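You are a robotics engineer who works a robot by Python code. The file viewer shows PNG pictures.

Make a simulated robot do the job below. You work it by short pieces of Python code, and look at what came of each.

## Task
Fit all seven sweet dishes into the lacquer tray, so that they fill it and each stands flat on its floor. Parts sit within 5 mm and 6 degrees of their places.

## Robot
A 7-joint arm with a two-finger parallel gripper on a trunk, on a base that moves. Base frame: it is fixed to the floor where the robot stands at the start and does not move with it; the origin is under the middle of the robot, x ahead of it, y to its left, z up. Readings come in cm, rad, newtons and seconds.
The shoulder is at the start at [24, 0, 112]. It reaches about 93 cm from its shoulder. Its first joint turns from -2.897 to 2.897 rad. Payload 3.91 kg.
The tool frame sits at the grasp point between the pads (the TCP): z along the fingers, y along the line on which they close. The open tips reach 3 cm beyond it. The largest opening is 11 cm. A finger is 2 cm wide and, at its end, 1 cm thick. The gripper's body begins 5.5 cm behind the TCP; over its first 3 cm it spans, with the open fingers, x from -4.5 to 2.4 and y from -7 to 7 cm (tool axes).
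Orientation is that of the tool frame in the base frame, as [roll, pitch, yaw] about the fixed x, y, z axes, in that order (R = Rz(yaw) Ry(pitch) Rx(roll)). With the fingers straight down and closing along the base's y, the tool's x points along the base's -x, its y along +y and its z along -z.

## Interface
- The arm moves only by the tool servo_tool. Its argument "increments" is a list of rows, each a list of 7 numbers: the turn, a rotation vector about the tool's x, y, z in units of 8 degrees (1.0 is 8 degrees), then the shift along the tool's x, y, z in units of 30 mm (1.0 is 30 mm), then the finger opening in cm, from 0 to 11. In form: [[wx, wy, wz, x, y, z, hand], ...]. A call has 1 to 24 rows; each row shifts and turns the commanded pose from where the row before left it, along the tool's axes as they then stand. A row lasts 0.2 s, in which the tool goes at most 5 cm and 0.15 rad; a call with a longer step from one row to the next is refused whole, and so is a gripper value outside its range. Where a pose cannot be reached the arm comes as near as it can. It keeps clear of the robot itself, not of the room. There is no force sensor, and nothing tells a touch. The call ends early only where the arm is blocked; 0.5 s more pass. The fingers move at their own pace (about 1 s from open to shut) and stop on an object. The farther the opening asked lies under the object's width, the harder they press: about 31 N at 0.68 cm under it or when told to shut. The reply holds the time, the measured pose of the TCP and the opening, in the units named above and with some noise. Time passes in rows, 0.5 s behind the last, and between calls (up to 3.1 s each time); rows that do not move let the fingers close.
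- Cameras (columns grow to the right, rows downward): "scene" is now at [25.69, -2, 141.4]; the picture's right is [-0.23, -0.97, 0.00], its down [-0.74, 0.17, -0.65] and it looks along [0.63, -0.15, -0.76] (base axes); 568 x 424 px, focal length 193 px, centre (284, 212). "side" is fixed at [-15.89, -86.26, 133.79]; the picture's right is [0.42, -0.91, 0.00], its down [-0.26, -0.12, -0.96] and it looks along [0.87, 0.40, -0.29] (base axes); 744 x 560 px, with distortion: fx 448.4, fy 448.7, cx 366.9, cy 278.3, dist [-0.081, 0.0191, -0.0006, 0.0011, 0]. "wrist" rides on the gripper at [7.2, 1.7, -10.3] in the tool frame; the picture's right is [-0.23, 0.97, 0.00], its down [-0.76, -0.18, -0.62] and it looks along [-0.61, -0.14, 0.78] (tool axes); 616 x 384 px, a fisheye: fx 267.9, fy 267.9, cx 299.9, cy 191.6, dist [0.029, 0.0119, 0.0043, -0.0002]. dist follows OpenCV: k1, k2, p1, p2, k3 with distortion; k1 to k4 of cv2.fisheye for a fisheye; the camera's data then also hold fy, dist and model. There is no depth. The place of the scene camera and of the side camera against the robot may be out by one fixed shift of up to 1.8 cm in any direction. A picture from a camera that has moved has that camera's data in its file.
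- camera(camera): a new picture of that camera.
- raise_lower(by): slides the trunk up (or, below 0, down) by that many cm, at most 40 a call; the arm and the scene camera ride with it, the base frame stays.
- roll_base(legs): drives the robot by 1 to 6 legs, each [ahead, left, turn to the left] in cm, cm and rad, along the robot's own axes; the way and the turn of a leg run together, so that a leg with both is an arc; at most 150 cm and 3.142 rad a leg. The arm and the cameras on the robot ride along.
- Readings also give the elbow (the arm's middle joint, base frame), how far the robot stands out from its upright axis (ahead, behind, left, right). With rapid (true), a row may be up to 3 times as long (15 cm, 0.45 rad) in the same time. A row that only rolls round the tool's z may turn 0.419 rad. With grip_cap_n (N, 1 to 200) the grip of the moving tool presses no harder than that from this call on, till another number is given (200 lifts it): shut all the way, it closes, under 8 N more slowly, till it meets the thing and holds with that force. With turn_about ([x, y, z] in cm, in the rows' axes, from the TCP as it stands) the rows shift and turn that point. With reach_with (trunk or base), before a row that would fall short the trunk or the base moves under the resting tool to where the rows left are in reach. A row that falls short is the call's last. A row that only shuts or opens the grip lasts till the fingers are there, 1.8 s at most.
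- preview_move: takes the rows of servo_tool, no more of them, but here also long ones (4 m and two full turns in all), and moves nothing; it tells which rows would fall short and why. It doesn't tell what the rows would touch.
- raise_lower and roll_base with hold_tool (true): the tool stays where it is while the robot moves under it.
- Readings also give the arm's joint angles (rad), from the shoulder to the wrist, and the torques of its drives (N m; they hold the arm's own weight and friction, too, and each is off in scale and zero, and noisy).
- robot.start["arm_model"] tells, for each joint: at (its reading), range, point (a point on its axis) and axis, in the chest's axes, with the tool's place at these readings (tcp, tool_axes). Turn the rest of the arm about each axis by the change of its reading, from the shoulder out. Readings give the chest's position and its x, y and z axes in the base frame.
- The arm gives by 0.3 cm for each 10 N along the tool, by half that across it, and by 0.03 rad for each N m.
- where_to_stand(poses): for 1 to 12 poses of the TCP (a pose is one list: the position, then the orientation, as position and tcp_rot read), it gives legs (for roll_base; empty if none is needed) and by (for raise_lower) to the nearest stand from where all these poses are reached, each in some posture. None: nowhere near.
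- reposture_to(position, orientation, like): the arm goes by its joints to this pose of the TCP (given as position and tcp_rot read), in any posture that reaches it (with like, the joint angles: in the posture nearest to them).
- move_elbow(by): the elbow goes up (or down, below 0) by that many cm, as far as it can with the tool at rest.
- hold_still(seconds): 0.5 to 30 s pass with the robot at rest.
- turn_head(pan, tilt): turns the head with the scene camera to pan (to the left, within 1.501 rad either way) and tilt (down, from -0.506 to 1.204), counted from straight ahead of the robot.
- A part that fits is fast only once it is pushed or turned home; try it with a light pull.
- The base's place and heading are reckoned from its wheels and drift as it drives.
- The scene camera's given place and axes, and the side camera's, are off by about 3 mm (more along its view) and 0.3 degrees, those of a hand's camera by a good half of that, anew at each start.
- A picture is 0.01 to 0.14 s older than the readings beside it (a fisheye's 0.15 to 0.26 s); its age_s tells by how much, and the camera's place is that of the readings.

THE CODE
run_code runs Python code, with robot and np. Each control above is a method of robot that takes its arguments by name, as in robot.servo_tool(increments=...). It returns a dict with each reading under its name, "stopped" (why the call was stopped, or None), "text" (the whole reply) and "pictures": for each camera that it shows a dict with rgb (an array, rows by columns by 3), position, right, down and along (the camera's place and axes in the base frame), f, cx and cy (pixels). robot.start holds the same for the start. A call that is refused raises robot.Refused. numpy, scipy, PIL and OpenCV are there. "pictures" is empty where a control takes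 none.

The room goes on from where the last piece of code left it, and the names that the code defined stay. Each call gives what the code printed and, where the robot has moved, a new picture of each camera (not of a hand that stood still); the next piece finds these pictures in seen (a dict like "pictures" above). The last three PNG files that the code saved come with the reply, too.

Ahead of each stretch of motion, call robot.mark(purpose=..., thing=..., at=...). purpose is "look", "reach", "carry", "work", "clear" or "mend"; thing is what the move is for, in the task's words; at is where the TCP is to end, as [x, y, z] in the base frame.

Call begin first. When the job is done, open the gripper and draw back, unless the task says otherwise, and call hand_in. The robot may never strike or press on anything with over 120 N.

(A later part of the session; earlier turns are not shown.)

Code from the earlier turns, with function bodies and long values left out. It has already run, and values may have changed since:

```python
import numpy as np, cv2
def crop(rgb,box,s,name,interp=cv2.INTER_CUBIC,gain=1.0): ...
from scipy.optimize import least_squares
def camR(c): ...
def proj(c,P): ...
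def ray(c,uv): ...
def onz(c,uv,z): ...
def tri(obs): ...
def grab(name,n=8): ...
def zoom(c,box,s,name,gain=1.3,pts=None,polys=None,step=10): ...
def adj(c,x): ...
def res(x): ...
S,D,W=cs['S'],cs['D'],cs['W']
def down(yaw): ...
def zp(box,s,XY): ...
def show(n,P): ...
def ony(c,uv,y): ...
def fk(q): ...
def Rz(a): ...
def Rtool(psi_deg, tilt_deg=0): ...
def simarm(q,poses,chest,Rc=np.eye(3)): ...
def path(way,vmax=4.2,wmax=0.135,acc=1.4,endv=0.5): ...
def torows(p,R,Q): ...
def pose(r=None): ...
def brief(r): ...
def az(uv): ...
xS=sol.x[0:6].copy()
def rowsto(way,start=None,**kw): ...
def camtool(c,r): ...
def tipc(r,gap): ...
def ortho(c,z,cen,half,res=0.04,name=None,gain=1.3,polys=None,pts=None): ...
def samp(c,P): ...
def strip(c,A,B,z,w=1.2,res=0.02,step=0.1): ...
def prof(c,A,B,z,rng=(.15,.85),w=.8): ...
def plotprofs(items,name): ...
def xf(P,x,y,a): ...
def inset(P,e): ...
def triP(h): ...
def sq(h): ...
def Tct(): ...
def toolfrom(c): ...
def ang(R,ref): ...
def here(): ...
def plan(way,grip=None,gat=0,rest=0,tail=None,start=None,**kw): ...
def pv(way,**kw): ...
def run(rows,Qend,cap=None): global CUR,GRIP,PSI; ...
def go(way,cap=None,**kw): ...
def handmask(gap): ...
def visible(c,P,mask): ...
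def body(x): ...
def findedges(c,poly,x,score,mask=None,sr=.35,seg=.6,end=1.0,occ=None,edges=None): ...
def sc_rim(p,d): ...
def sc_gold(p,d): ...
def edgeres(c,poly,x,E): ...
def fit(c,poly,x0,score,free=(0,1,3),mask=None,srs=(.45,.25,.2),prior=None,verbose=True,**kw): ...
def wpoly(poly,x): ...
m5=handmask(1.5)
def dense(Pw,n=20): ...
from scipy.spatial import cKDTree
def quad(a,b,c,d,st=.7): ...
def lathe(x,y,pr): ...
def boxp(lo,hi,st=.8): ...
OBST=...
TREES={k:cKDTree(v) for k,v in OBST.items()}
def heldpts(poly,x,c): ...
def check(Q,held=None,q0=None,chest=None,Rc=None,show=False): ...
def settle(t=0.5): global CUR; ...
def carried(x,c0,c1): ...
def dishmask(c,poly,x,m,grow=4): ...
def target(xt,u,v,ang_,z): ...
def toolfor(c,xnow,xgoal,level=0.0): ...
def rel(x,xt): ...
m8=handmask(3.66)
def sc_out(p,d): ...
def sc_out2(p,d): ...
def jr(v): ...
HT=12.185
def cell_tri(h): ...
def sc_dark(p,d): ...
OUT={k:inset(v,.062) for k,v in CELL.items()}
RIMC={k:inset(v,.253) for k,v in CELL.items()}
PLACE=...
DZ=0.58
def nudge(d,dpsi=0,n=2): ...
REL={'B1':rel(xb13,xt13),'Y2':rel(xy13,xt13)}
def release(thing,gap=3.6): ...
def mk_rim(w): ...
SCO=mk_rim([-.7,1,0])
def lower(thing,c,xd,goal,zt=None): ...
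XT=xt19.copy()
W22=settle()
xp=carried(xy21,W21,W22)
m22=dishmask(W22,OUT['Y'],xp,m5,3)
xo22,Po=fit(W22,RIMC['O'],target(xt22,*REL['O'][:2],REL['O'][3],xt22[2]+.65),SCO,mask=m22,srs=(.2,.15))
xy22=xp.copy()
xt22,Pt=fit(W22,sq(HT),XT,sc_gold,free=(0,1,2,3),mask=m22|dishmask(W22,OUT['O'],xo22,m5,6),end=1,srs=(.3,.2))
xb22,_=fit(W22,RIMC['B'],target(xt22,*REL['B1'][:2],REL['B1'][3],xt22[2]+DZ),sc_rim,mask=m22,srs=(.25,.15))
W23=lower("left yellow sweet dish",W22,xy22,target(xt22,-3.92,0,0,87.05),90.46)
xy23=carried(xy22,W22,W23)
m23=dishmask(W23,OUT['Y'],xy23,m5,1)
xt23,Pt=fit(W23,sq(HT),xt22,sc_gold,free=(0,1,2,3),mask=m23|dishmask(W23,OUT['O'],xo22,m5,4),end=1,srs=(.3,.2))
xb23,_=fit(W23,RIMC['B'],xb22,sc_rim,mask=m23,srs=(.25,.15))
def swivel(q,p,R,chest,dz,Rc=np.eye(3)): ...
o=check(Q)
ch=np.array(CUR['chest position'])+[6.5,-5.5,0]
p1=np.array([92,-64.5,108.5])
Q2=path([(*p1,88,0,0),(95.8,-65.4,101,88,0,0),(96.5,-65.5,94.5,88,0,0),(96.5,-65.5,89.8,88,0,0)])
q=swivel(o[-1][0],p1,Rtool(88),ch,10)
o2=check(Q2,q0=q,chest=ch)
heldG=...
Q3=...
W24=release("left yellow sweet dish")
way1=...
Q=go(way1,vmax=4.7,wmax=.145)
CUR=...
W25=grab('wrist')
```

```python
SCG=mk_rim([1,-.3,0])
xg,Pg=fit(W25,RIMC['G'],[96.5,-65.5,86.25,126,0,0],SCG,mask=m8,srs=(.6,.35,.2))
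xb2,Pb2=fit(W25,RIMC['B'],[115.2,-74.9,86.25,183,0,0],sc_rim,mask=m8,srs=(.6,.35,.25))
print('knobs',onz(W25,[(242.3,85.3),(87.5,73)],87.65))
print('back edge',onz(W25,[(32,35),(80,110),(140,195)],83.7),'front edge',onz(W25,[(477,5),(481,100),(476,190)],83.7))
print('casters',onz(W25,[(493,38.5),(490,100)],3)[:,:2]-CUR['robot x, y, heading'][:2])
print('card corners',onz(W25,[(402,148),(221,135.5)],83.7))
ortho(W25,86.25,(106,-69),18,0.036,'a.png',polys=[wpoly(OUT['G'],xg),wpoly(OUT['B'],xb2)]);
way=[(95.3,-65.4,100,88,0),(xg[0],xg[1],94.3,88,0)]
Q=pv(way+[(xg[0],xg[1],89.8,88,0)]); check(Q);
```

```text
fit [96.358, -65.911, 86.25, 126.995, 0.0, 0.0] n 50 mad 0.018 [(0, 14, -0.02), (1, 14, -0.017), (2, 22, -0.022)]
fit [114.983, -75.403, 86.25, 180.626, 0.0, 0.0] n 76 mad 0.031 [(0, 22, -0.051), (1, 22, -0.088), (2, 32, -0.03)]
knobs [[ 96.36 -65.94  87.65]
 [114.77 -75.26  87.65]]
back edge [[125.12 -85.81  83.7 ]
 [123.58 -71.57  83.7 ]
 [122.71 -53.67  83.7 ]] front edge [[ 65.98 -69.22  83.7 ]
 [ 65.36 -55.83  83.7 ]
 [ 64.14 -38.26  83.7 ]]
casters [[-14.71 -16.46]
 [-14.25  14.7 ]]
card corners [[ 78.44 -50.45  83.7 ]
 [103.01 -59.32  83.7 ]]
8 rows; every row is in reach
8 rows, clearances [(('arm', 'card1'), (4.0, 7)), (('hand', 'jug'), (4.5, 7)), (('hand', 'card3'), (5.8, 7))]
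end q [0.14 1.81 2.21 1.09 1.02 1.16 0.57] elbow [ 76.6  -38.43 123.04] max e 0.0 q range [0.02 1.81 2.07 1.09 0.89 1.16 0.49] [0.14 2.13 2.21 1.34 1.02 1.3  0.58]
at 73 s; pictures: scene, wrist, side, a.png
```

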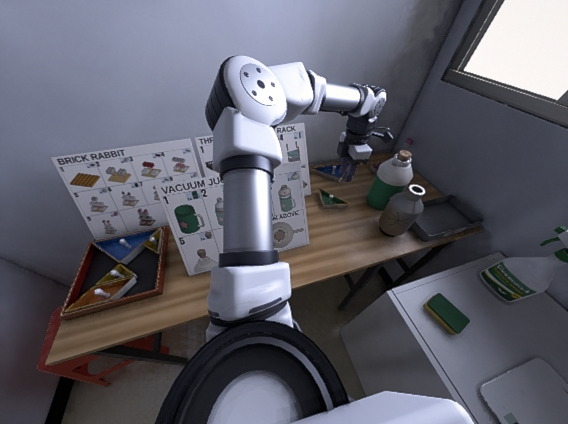

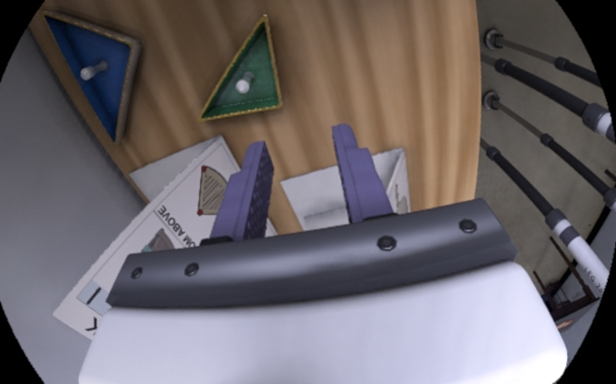

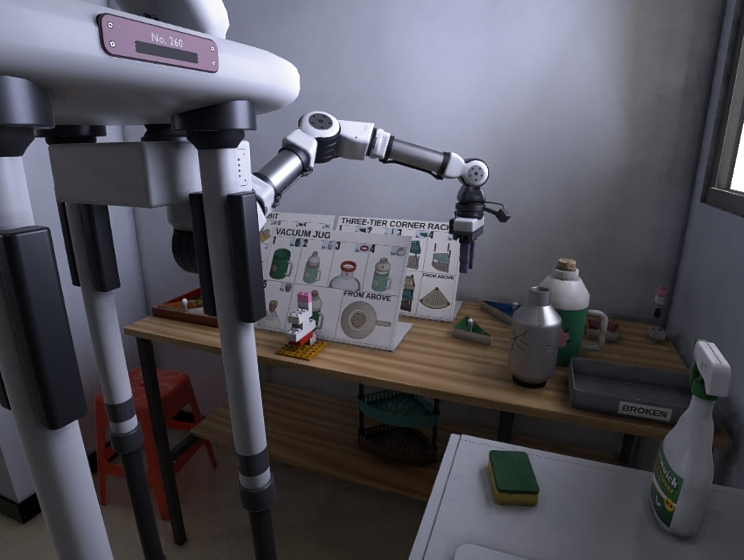

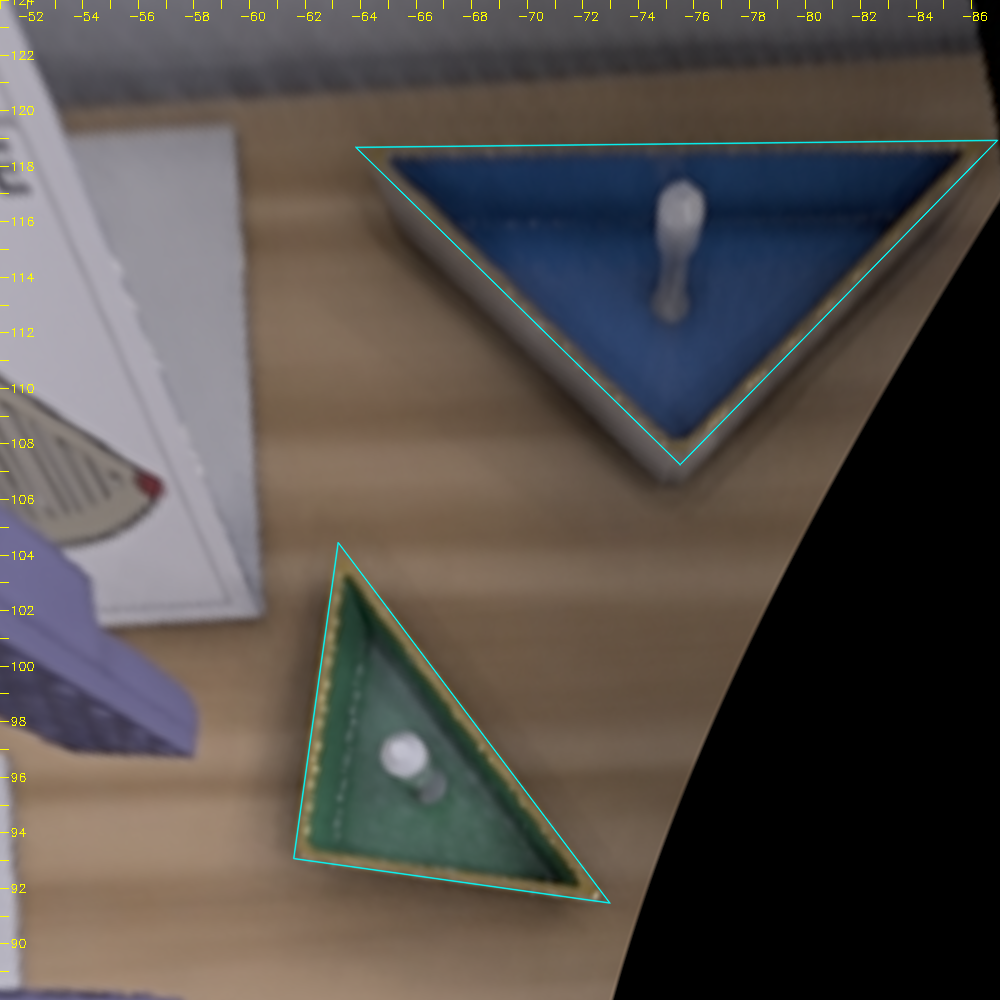

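```python
OBST['wall']=np.r_[quad((116.3,40,83),(126.7,-116,83),(126.7,-116,150),(116.3,40,150),1.2),quad((126.7,-115.5,83),(60,-120,83),(60,-120,150),(126.7,-115.5,150),1.5)]; TREES['wall']=cKDTree(OBST['wall'])
robot.mark(purpose="reach",thing="green sweet dish",at=[96.36,-65.9,89.8])
Q=go(way)
W26=settle()
xg,Pg=fit(W26,RIMC['G'],xg,SCG,mask=m8,srs=(.35,.2)); fit(W26,RIMC['G'],xg,SCG,mask=m8,srs=(.2,),free=(0,1,2,3))
zoom(W26,(180,0,420,240),4,'a.png',pts=proj(W26,np.r_[Pg,[[xg[0],xg[1],87.7]]]))
check(path([(*here()[0],88,0,0),(xg[0],xg[1],89.8,88,0,0)]));
```

```text
{'stopped': None, 'time_s': 75.2, 'position': [96.39, -65.77, 94.39], 'tcp_rot': [3.141, 0.002, -1.602], 'finger_gap': 3.63, 'joint angles': [0.084, 1.803, 2.023, 1.103, 1.147, 1.292, 0.524], 'elbow': [77.13, -36.42, 123.29], 'chest position': [32.13, -30.16, 116.42], 'robot x, y, heading': [18.12, -29.91, -0.005]}
tool [ 96.45 -66.06  94.33] err [ 0.1  -0.15  0.03] [-0.02 -0.03  0.22] torq [-0.43, 21.9, -5.94, -3.3, 0.16, -0.1, 0.0]
settled 75.7 [ 96.44 -66.04  94.36] [88.23  0.04] 3.63
fit [96.364, -65.952, 86.25, 127.102, 0.0, 0.0] n 34 mad 0.004 [(0, 7, -0.004), (1, 10, -0.002), (2, 17, 0.003)]
fit [96.368, -65.94, 86.217, 127.034, 0.0, 0.0] n 34 mad 0.01 [(0, 7, 0.006), (1, 10, 0.002), (2, 17, 0.002)]
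4 rows, clearances [(('arm', 'card1'), (3.0, 3)), (('hand', 'jug'), (4.5, 3)), (('hand', 'card3'), (5.9, 3))]
end q [0.1  1.74 2.05 1.09 1.18 1.24 0.52] elbow [ 77.37 -37.04 120.85] max e 0.0001 q range [0.09 1.74 2.03 1.09 1.15 1.24 0.52] [0.1  1.79 2.05 1.1  1.18 1.28 0.53]
at 76 s; pictures: scene, wrist, side, a.png
```

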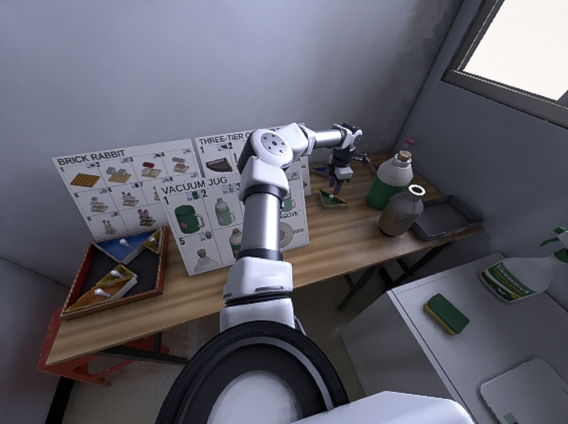

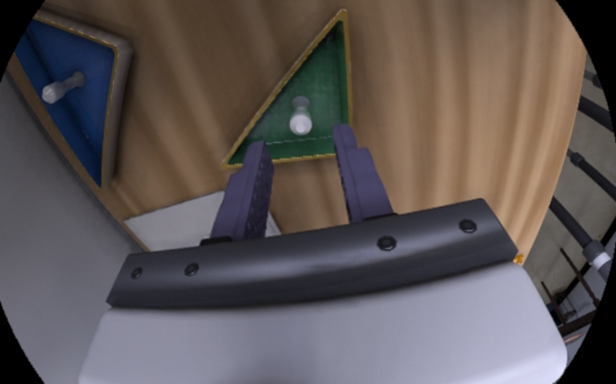

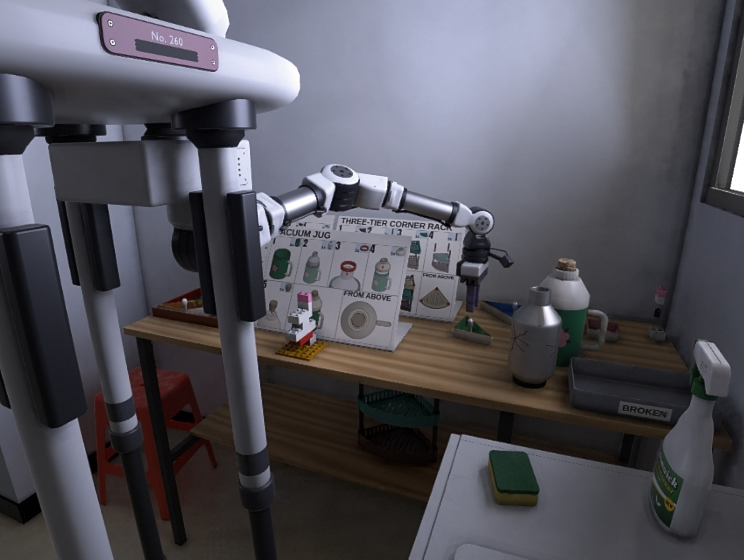

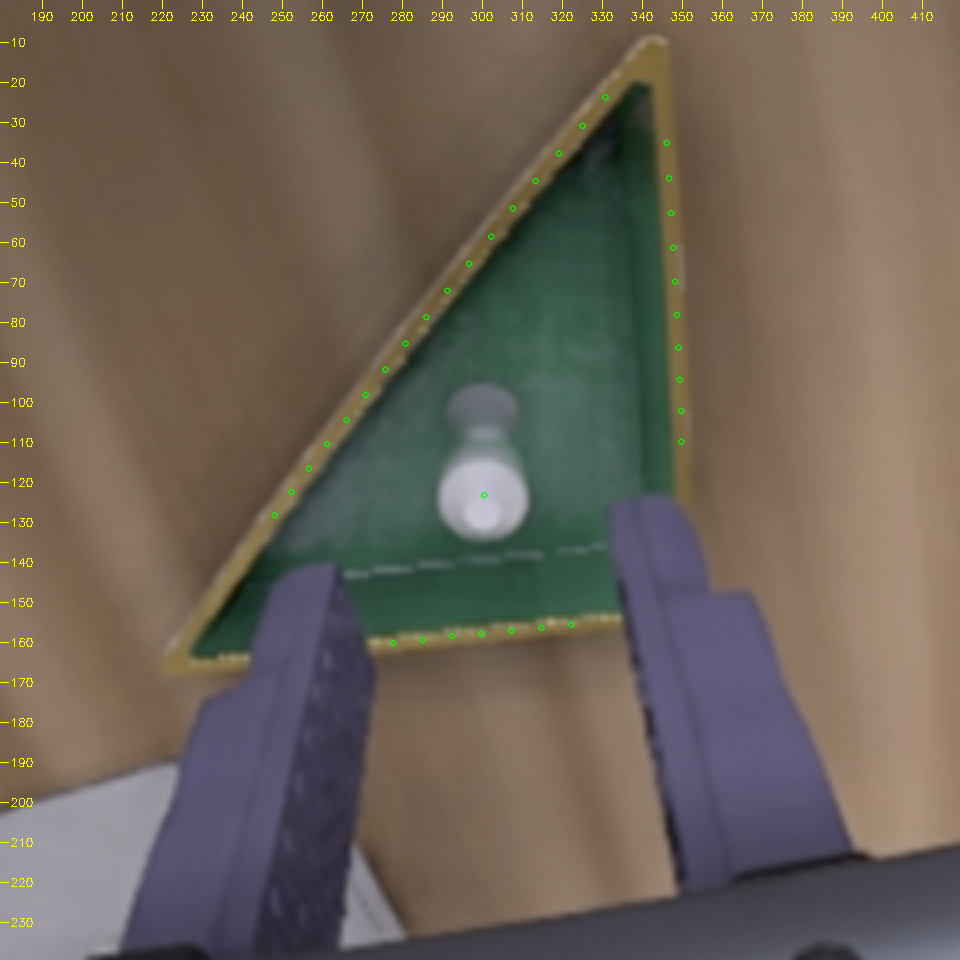

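```python
Q=go([(xg[0],xg[1]+.03,92,88,0),(xg[0],xg[1]+.03,89.8,88,0)],rest=1,tail=0,vmax=2.0)
W27=grab('wrist')
xg27,Pg=fit(W27,RIMC['G'],xg,SCG,mask=m5,srs=(.3,.2)); fit(W27,RIMC['G'],xg27,SCG,mask=m5,srs=(.2,),free=(0,1,2,3))
ZG=toolfrom(W27)[0][2]
S27=grab('scene'); Sa=adj(S27,xS)
xts,Pt=fit(Sa,sq(HT),XT-[.1,.3,0,0,0,0],sc_gold,free=(0,1,3),end=1.5,seg=1.5,srs=(.7,.4))
held=heldpts(OUT['G'],xg27,W27)
T=toolfor(W27,xg27,target(XT-[.1,.3,0,0,0,0],*PLACE['G'],90.35)); print(T)
way=[(96,-66,94,88,0),(88,-64,104.5,95,0),(76,-50,109.5,117,0),(72,-29,110,145,0),(71,-9,106,172,0),(73.5,2,99.5,187,0),(T[0]-.3,T[1],95.5,T[3],0),T]
Q=pv(way,vmax=4.8,wmax=.145); check(Q,held,show=True);
```

```text
{'stopped': None, 'time_s': 78.7, 'position': [96.25, -65.75, 89.61], 'tcp_rot': [-3.14, 0.0, -1.613], 'finger_gap': 1.44, 'joint angles': [0.089, 1.737, 2.053, 1.1, 1.187, 1.232, 0.524], 'elbow': [77.53, -36.7, 120.59], 'chest position': [32.13, -30.16, 116.42], 'robot x, y, heading': [18.12, -29.91, -0.005]}
tool [ 96.42 -65.7   89.68] err [ 0.06  0.22 -0.12] [ 0.   -0.12 -0.39] torq [0.18, 21.58, -5.98, -3.56, 0.19, -0.03, 0.05]
fit [96.273, -65.765, 86.25, 126.674, 0.0, 0.0] n 36 mad 0.001 [(0, 2, -0.009), (1, 13, 0.0), (2, 21, -0.001)]
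fit [96.271, -65.763, 86.235, 126.673, 0.0, 0.0] n 36 mad 0.001 [(0, 2, -0.0), (1, 13, 0.001), (2, 21, 0.001)]
fit [83.805, 12.622, 86.398, 3.515, 0.0, 0.0] n 46 mad 0.021 [(0, 13, -0.001), (1, 5, -0.016), (2, 14, 0.003), (3, 14, -0.003)]
(np.float64(76.41939650205087), np.float64(3.819838227209446), np.float64(93.78314353133966), np.float64(189.39037210944616), 0)
25 rows; every row is in reach
0 [ 96.39 -65.82  90.81  87.64  -0.  ] [0.09 1.75 2.04 1.1  1.18 1.25 0.53] [ 77.36 -36.76 121.37] 0.0
3 [ 92.39 -65.31 100.52  90.87   0.  ] [0.   1.94 1.96 1.31 1.1  1.32 0.37] [ 76.11 -33.84 128.29] 0.0
6 [ 82.32 -59.64 107.42 102.92   0.  ] [-0.28  2.11  1.72  1.77  1.06  1.34 -0.05] [ 73.08 -25.29 134.47] 0.0
9 [ 75.36 -48.02 109.6  119.84   0.  ] [-0.72  2.15  1.46  2.16  1.02  1.34 -0.37] [ 67.14 -13.36 136.38] 0.0
12 [ 72.57 -34.43 109.97 137.85   0.  ] [-1.23  2.12  1.29  2.37  0.99  1.36 -0.42] [ 55.57  -2.99 136.07] 0.0
15 [ 71.41 -20.64 109.12 156.25   0.  ] [-1.65  2.02  1.29  2.37  1.06  1.43 -0.35] [ 43.3    1.86 133.07] 0.0
18 [ 71.07  -7.28 105.39 174.34   0.  ] [-1.85  1.95  1.47  2.23  1.21  1.42 -0.28] [ 36.59   2.85 129.97] 0.0
21 [ 74.17   2.71  98.51 187.94   0.  ] [-1.78  1.85  1.69  1.96  1.35  1.36 -0.29] [ 38.7    4.52 125.89] 0.0
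24 [ 76.42   3.82  93.78 189.39   0.  ] [-1.7   1.78  1.78  1.87  1.43  1.31 -0.31] [ 41.39   5.31 123.15] 0.0
25 rows, clearances [(('dish', 'card1'), (2.9, 7)), (('arm', 'card1'), (3.4, 0)), (('dish', 'card3'), (3.9, 0)), (('hand', 'jug'), (4.7, 0)), (('dish', 'rabbit'), (5.2, 15)), (('hand', 'card3'), (6.2, 0)), (('hand', 'card1'), (6.5, 24)), (('dish', 'flask'), (7.3, 4))]
end q [-1.7   1.78  1.78  1.87  1.43  1.31 -0.31] elbow [ 41.39   5.31 123.15] max e 0.0001 q range [-1.85  1.75  1.26  1.1   0.99  1.25 -0.43] [0.09 2.15 2.04 2.39 1.43 1.43 0.53]
at 79 s; pictures: scene, wrist, side
```

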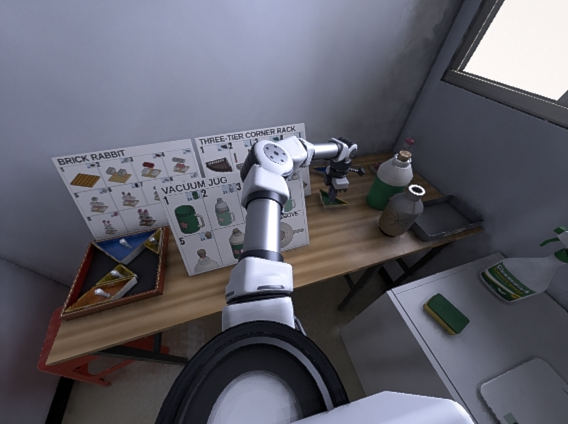

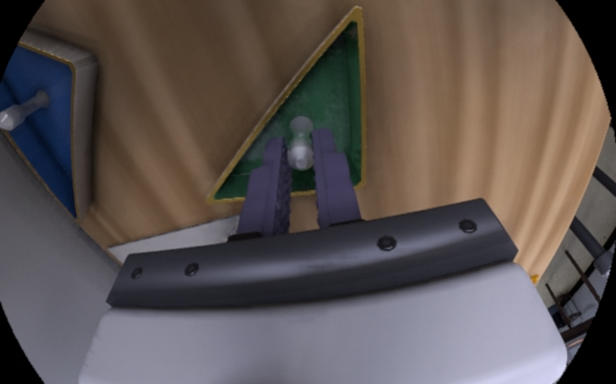

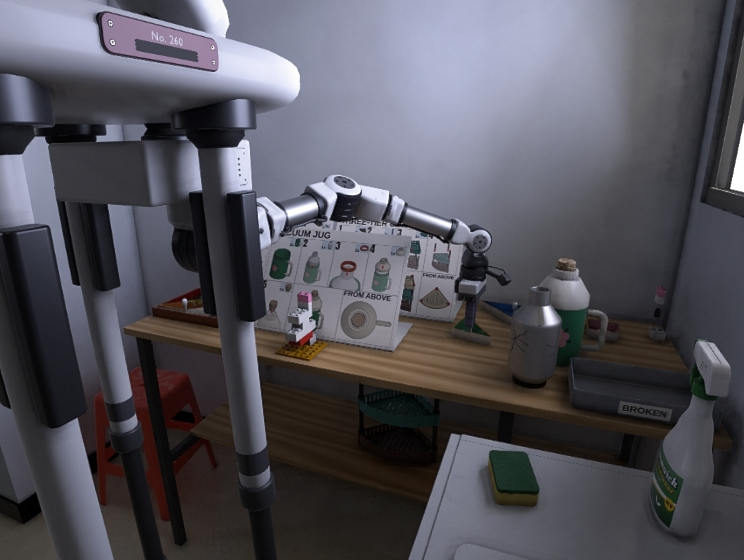

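```python
XT=np.array([83.85,12.3,86.42,3.5,0,0]); T=toolfor(W27,xg27,target(XT,*PLACE['G'],90.35))
way=[(96,-66,94,88,0),(87,-64.5,104.5,95,0),(75.3,-50.5,109.3,117,0),(72,-29,109.7,145,0),(71.3,-9,105.7,172,0),(73.8,2,99.3,187,0),(T[0]-.3,T[1],95.5,T[3],0),T]
rows,Q,_=plan(way,vmax=4.85,wmax=.147,acc=1.6); check(Q,held); print(max(np.linalg.norm(r[3:6])*3 for r in rows),max(np.linalg.norm(r[:3])*np.radians(8) for r in rows))
robot.mark(purpose="carry",thing="green sweet dish",at=[float(T[0]),float(T[1]),90.5])
run(rows,Q[-1])
W28=settle()
xp=carried(xg27,W27,W28); print(xp)
xg28,Pg=fit(W28,RIMC['G'],xp,SCG,mask=m5,srs=(.2,.15))
m28=dishmask(W28,OUT['G'],xg28,m5,3)
def placed(n,xt): r=REL[n]; return target(xt,r[0],r[1],r[3],xt[2]+DZ)
REL['Y1']=np.array([-3.83,0,.58,0])
xt28,Pt=fit(W28,sq(HT),XT,sc_gold,free=(0,1,2,3),mask=m28,end=1,srs=(.5,.3,.2))
xo28,Po=fit(W28,RIMC['O'],placed('O',xt28),SCO,mask=m28,srs=(.25,.15))
print('G',rel(xg28,xt28),PLACE['G'],'O',rel(xo28,xt28),REL['O'])
zoom(W28,(0,0,616,300),2.5,'a.png',step=20,pts=proj(W28,np.r_[Po,Pt,Pg]));
```

```text
24 rows, clearances [(('arm', 'card1'), (3.4, 0)), (('dish', 'card1'), (3.7, 19)), (('dish', 'card3'), (3.9, 0)), (('hand', 'jug'), (4.8, 0)), (('dish', 'rabbit'), (5.0, 15)), (('hand', 'card3'), (6.3, 0)), (('dish', 'flask'), (6.4, 4)), (('hand', 'card1'), (6.8, 23))]
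end q [-1.7   1.77  1.78  1.86  1.43  1.32 -0.3 ] elbow [ 41.33   5.36 122.87] max e 0.0001 q range [-1.84  1.76  1.27  1.1   1.    1.25 -0.44] [0.09 2.15 2.04 2.39 1.43 1.44 0.53]
4.778024982071637 0.11234934693602389
{'stopped': None, 'time_s': 83.9, 'position': [75.99, 4.16, 93.84], 'tcp_rot': [-3.138, -0.001, 0.169], 'finger_gap': 1.44, 'joint angles': [-1.733, 1.571, 1.634, 1.876, 1.592, 1.513, -0.321], 'elbow': [39.99, 5.87, 116.66], 'chest position': [32.08, -30.07, 116.7], 'robot x, y, heading': [18.12, -29.91, -0.005]}
tool [75.91  4.   93.78] err [-0.53 -0.18 -0.  ] [0.17 0.08 0.27] torq [0.23, 15.72, -8.63, 0.21, 0.22, -0.08, 0.0]
settled 84.4 [75.93  3.98 93.8 ] [189.67  -0.04] 1.44
[  76.02    3.84   90.37 -131.27    0.03    0.04]
fit [75.998, 3.87, 90.366, -131.318, 0.034, 0.041] n 37 mad 0.008 [(0, 2, 0.011), (1, 13, 0.008), (2, 22, 0.0)]
fit [85.398, 9.903, 88.433, 3.454, 0.0, 0.0] n 38 mad 0.002 [(0, 3, -0.124), (2, 20, -0.002), (3, 15, -0.002)]
fit [76.603, 11.969, 89.013, 2.973, 0.0, 0.0] n 18 mad 0.013 [(2, 10, -0.001), (3, 8, 0.001)]
G [  -9.75   -5.46    1.93 -134.77] (-7.799999999999999, -7.799999999999999, 225) O [-8.65  2.59  0.58 -0.48] [-8.78  2.88  0.71 -0.01]
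at 84 s; pictures: scene, wrist, side, a.png
```

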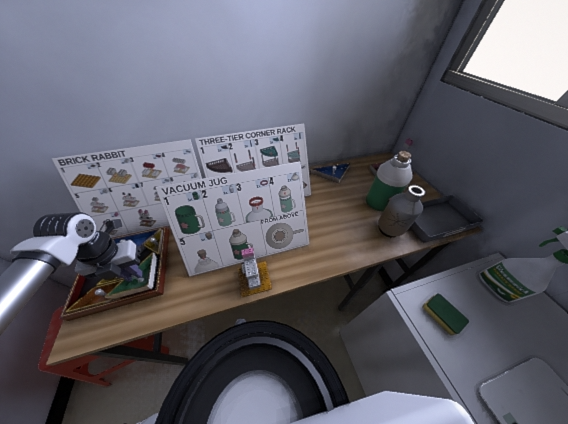

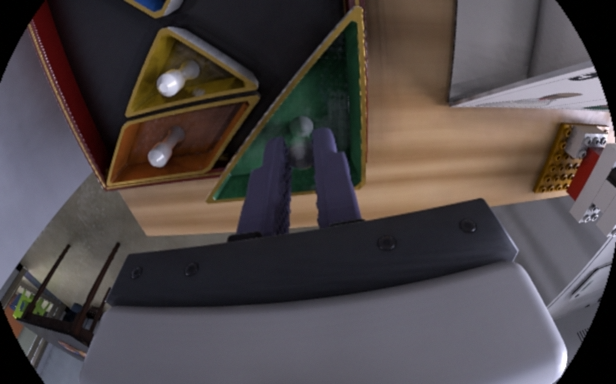

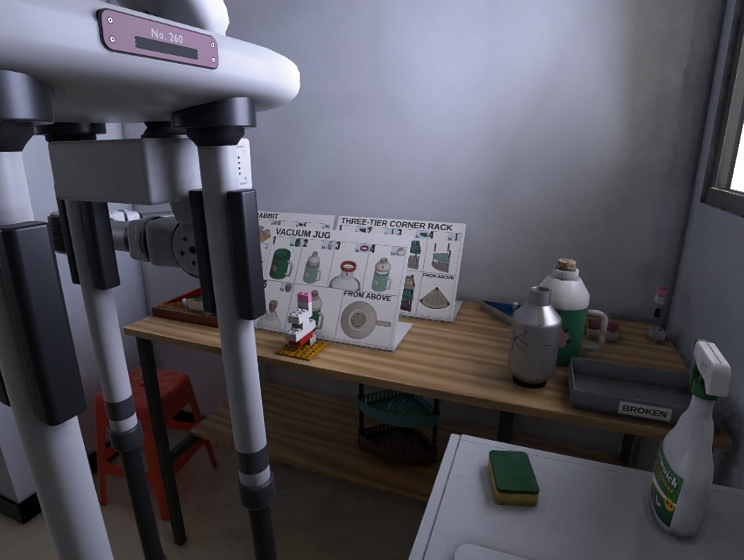

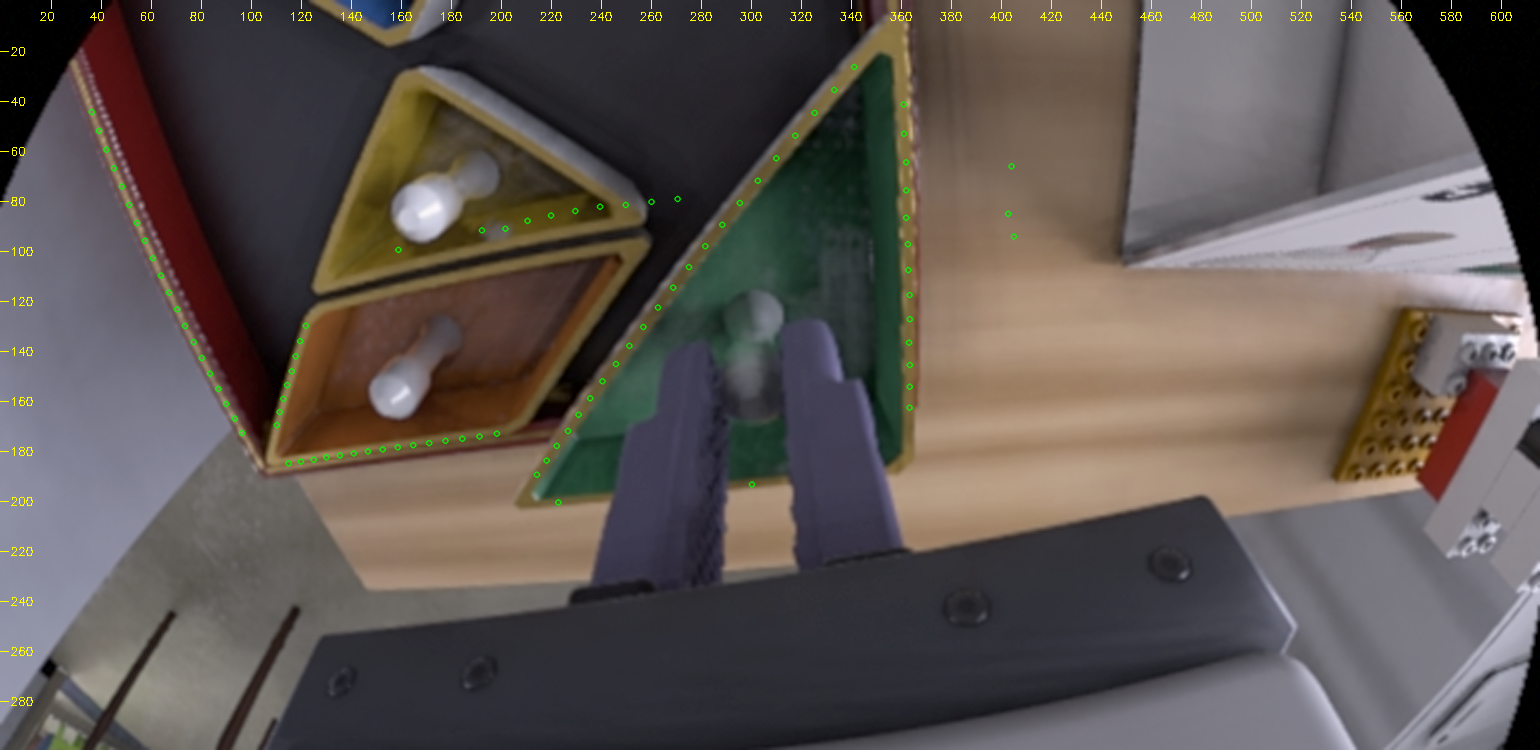

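```python
def compose(xt,r,dz): 
    return target(xt,r[0],r[1],r[3],xt[2]+dz)
def jointfit(c,comps,x0,free=(0,1,2,3),srs=(.4,.25,.15),prior=(1,1,.15,3)):
    """comps: (name,poly,relpose,dz,score,mask,kw)"""
    x=np.array(x0,float); free=list(free)
    for sr in srs:
        Es=[findedges(c,p,compose(x,r,dz),sc,mk,sr,**kw) for n,p,r,dz,sc,mk,kw in comps]
        def f(v):
            y=x.copy(); y[free]=v
            return np.concatenate([edgeres(c,cp[1],compose(y,cp[2],cp[3]),E)[0]/.05 for cp,E in zip(comps,Es) if E]+[(y-x0)[free]/np.array(prior)[free]])
        x[free]=least_squares(f,x[free],loss='cauchy').x
    PP=[]; print('joint',np.round(x,3).tolist())
    for cp,E in zip(comps,Es):
        if not E: continue
        r,P=edgeres(c,cp[1],compose(x,cp[2],cp[3]),E); idx=np.array([e[0] for e in E]); PP.append(P)
        print('  ',cp[0],[(int(i),int((idx==i).sum()),round(float(np.median(r[idx==i])),2)) for i in sorted(set(idx))])
    return x,np.concatenate(PP)
Z4=np.zeros(4)
comps=[('tray',sq(HT),Z4,0,sc_gold,m28,dict(edges=(2,),end=2)),('O',RIMC['O'],REL['O'],.65,SCO,m28,{}),('Y1',OUT['Y'],REL['Y1'],DZ,sc_dark,m28,dict(edges=(1,2),seg=.4))]
xt28,PP=jointfit(W28,comps,XT-[.1,0,0,0,0,0])
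xo28,_=fit(W28,RIMC['O'],compose(xt28,REL['O'],.65),SCO,mask=m28,srs=(.2,.15),free=(0,1,2,3))
print('G',rel(xg28,xt28),PLACE['G'])
goal=target(xt28,-7.82,-7.82,225,xt28[2]+DZ)
ortho(W28,goal[2],(79,11),14,0.028,'a.png',gain=1.6,polys=[wpoly(OUT['G'],goal),wpoly(OUT['O'],placed('O',xt28)),wpoly(OUT['Y'],placed('Y1',xt28)),wpoly(OUT['B'],placed('B1',xt28))]);
zoom(W28,(300,0,400,80),10,'b.png',polys=[proj(W28,dense(wpoly(sq(HT),xt28),60))],gain=1.6);
```

```text
joint [83.821, 12.13, 86.484, 3.468, 0.0, 0.0]
   tray [(2, 21, 0.01)]
   O [(0, 14, 0.01), (1, 9, -0.01), (2, 14, -0.03), (3, 9, 0.01)]
   Y1 [(1, 15, -0.01), (2, 23, -0.03)]
fit [74.842, 14.529, 87.096, 3.396, 0.0, 0.0] n 46 mad 0.008 [(0, 14, 0.007), (1, 9, 0.001), (2, 14, -0.006), (3, 9, -0.007)]
G [  -8.31   -7.77    3.88 -134.79] (-7.799999999999999, -7.799999999999999, 225)
at 84 s; pictures: a.png, b.png
```

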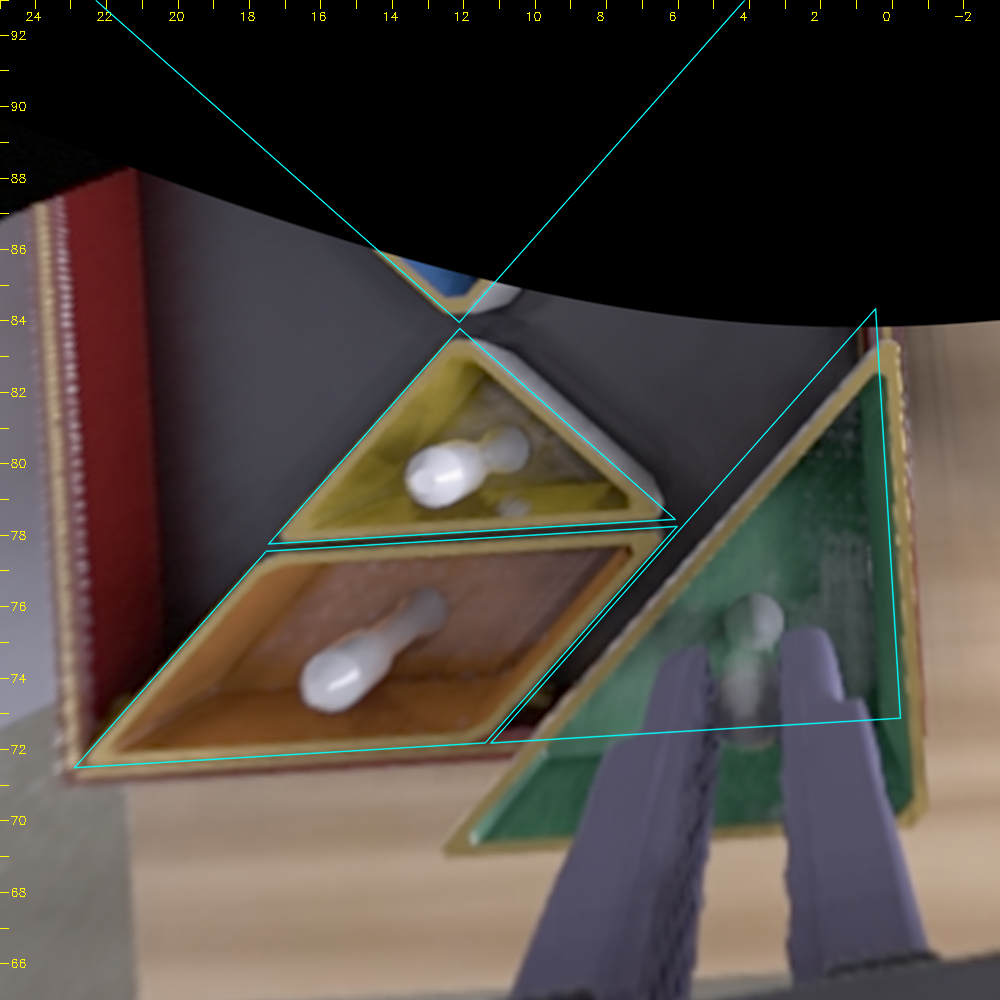

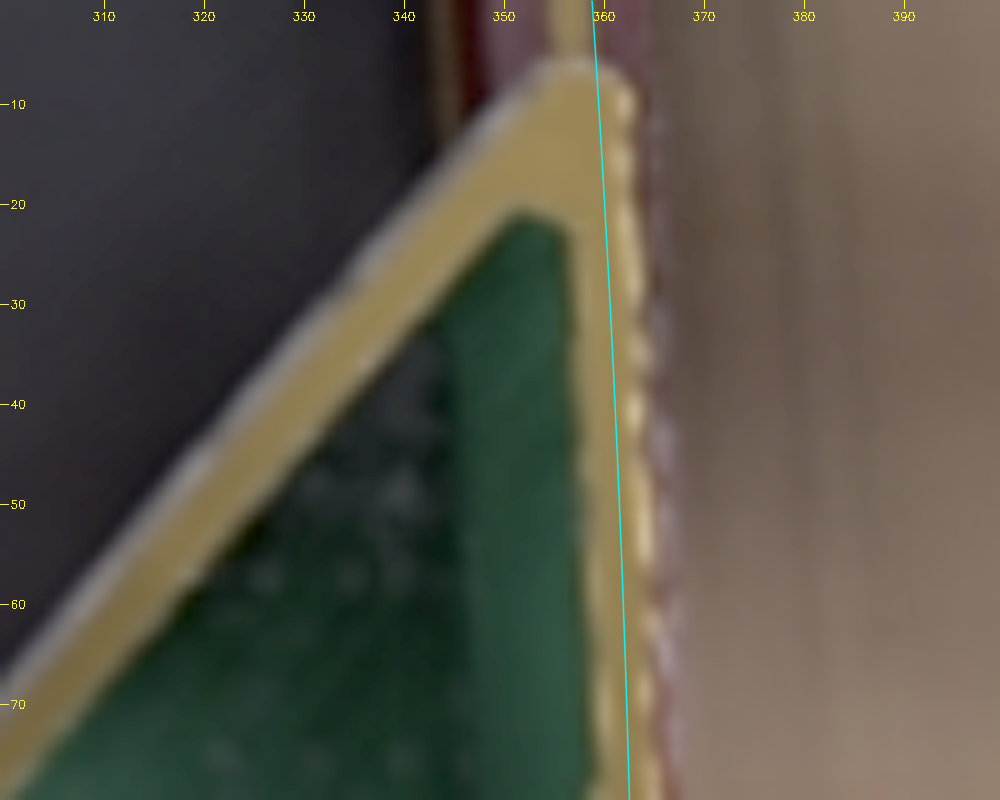

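```python
row=W28['rgbf'][0:4,348:366,1].mean(0); w=np.clip(row-row.min()-15,0,None); u0=348+(w*np.arange(18)).sum()/w.sum(); print(u0,np.round(row))
Es=[findedges(W28,p,compose(xt28,r,dz),sc,mk,.15,**kw) for n,p,r,dz,sc,mk,kw in comps]
Es[0]=Es[0]+[(0,np.array([356.5,1.5]),1)]*15
def f(v):
    y=np.r_[v[:4],0,0]
    return np.concatenate([edgeres(W28,cp[1],compose(y,cp[2],cp[3]+(v[4] if i else 0)),E)[0]/.05 for i,(cp,E) in enumerate(zip(comps,Es))]+[[v[4]/.1]])
s=least_squares(f,np.r_[xt28[:4],0]); print(s.x); xt28b=np.r_[s.x[:4],0,0]
for i,(cp,E) in enumerate(zip(comps,Es)):
    r,P=edgeres(W28,cp[1],compose(xt28b,cp[2],cp[3]+(s.x[4] if i else 0)),E); idx=np.array([e[0] for e in E]); print(cp[0],[(int(i),round(float(np.median(r[idx==i])),2)) for i in sorted(set(idx))])
print('G',rel(xg28,xt28b))
```

```text
356.63707081545067 [18. 34. 39. 37. 35. 34. 43. 69. 83. 83. 74. 47. 34. 36. 34. 34. 38. 35.]
[83.78 12.24 86.4   3.58 -0.01]
tray [(0, -0.02), (2, 0.01)]
O [(0, 0.02), (1, 0.04), (2, -0.02), (3, 0.02)]
Y1 [(1, -0.02), (2, -0.04)]
G [  -8.29   -7.87    3.97 -134.9 ]
at 84 s; pictures: none, as the robot has not moved
```

```python
W29=lower("green sweet dish",W28,xg28,target(xt28b,-7.83,-7.83,225,87.0),90.47)
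xg29,Pg=fit(W29,RIMC['G'],carried(xg28,W28,W29),SCG,mask=m5,srs=(.2,.15))
m29=dishmask(W29,OUT['G'],xg29,m5,1)
comps=[('tray',sq(HT),Z4,0,sc_gold,m29,dict(edges=(0,2),end=2)),('O',RIMC['O'],REL['O'],.65,SCO,m29,{}),('Y1',OUT['Y'],REL['Y1'],DZ,sc_dark,m29,dict(edges=(1,2),seg=.4))]
xt29,PP=jointfit(W29,comps,xt28b,srs=(.25,.15))
print('G',rel(xg29,xt29),PLACE['G'])
ortho(W29,xg29[2],(78,9),11,0.022,'a.png',gain=1.6);
```

```text
T [ 76.38   4.05  90.47 189.57   0.  ]
{'stopped': None, 'time_s': 85.8, 'position': [76.55, 4.31, 90.51], 'tcp_rot': [-3.138, -0.001, 0.169], 'finger_gap': 1.44, 'joint angles': [-1.716, 1.532, 1.689, 1.85, 1.646, 1.468, -0.318], 'elbow': [40.92, 6.09, 115.06], 'chest position': [32.07, -30.07, 116.7], 'robot x, y, heading': [18.12, -29.91, -0.005]}
tool [76.42  4.11 90.52] err [0.04 0.06 0.05] [0.15 0.02 0.12] torq [0.18, 15.55, -7.77, 0.6, 0.26, 0.05, 0.03]
settled 86.3 [76.41  4.11 90.52] [189.68  -0.  ] 1.44
fit [76.496, 3.988, 87.081, -131.333, 0.016, 0.005] n 37 mad 0.009 [(0, 2, 0.034), (1, 13, 0.009), (2, 22, 0.004)]
joint [83.852, 12.038, 86.611, 3.355, 0.0, 0.0]
   tray [(2, 17, 0.01)]
   O [(0, 14, -0.01), (2, 14, -0.02), (3, 9, 0.01)]
   Y1 [(1, 15, -0.01), (2, 23, -0.0)]
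G [  -7.81   -7.61    0.47 -134.69] (-7.799999999999999, -7.799999999999999, 225)
at 86 s; pictures: scene, wrist, side, a.png
```

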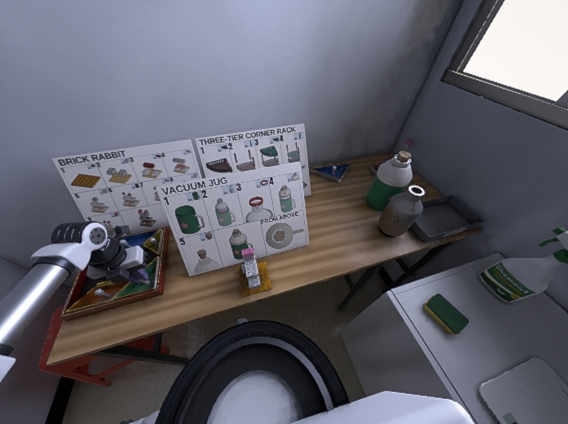

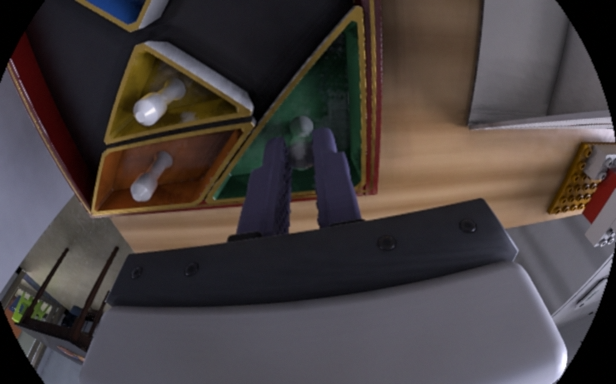

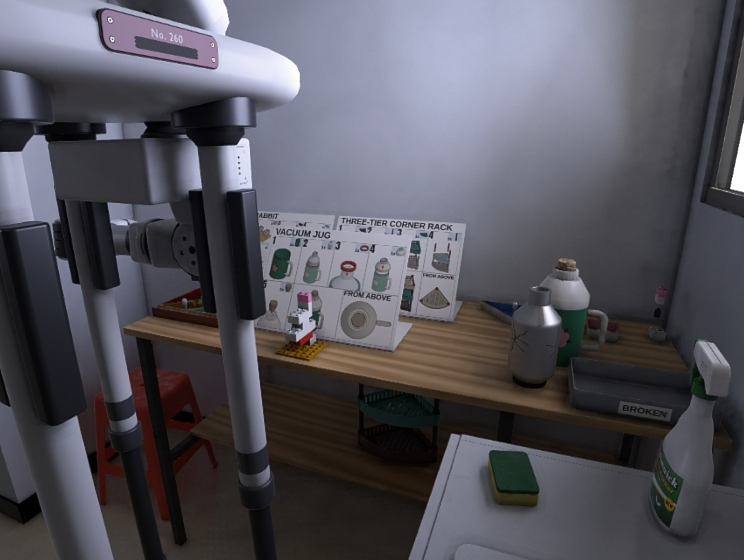

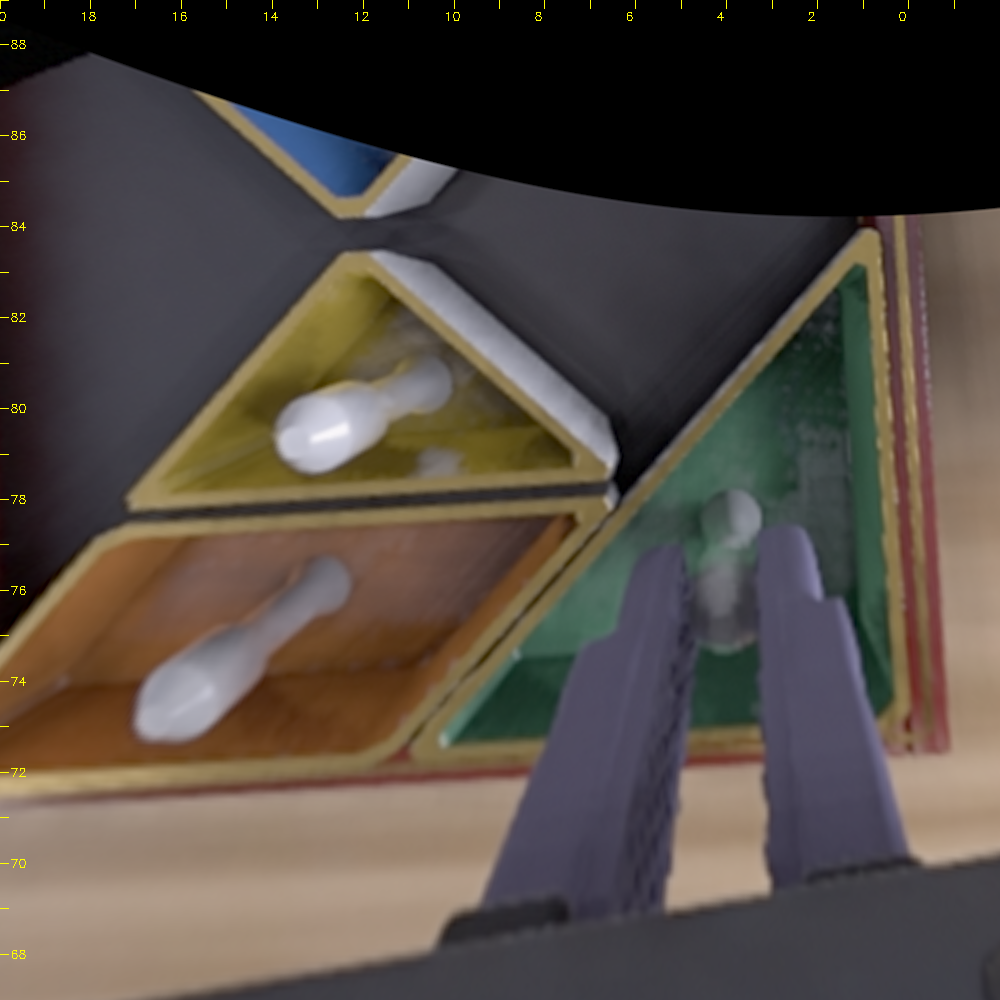

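```python
xt29,Pt=fit(W29,sq(HT),xt28b,sc_gold,free=(0,1,2,3),mask=m5,end=2,srs=(.25,.15),edges=(0,2),prior=[.05,3,3,20,20,20])
xo29,_=fit(W29,RIMC['O'],compose(xt29,REL['O'],.65),SCO,mask=m5,srs=(.2,.15))
xy29,_=fit(W29,OUT['Y'],compose(xt29,REL['Y1'],DZ),sc_dark,mask=m5,srs=(.2,.15),edges=(1,2),seg=.4)
print('G',rel(xg29,xt29),'O',rel(xo29,xt29),'Y1',rel(xy29,xt29))
# legs from the side pictures at three stands
D29=grab('side'); zoom(D29,(60,280,330,560),4,'a.png',step=20,polys=[proj(D,[[18.12+dx,-29.91+dy,z] for z in np.linspace(30,110,20)]) for dx,dy in[(14,16),(14,-16),(12,-16),(12,16)]])
```

```text
fit [83.776, 12.231, 86.475, 3.235, 0.0, 0.0] n 34 mad 0.009 [(0, 16, -0.005), (2, 18, -0.008)]
fit [74.814, 14.567, 87.125, 3.419, 0.0, 0.0] n 46 mad 0.009 [(0, 14, 0.011), (1, 9, 0.008), (2, 14, 0.008), (3, 9, 0.013)]
fit [79.979, 11.944, 87.055, 3.649, 0.0, 0.0] n 38 mad 0.008 [(1, 15, 0.004), (2, 23, 0.001)]
G [  -7.73   -7.82    0.61 -134.57] O [-8.82  2.84  0.65  0.18] Y1 [-3.81 -0.07  0.58  0.41]
at 86 s; pictures: a.png
```

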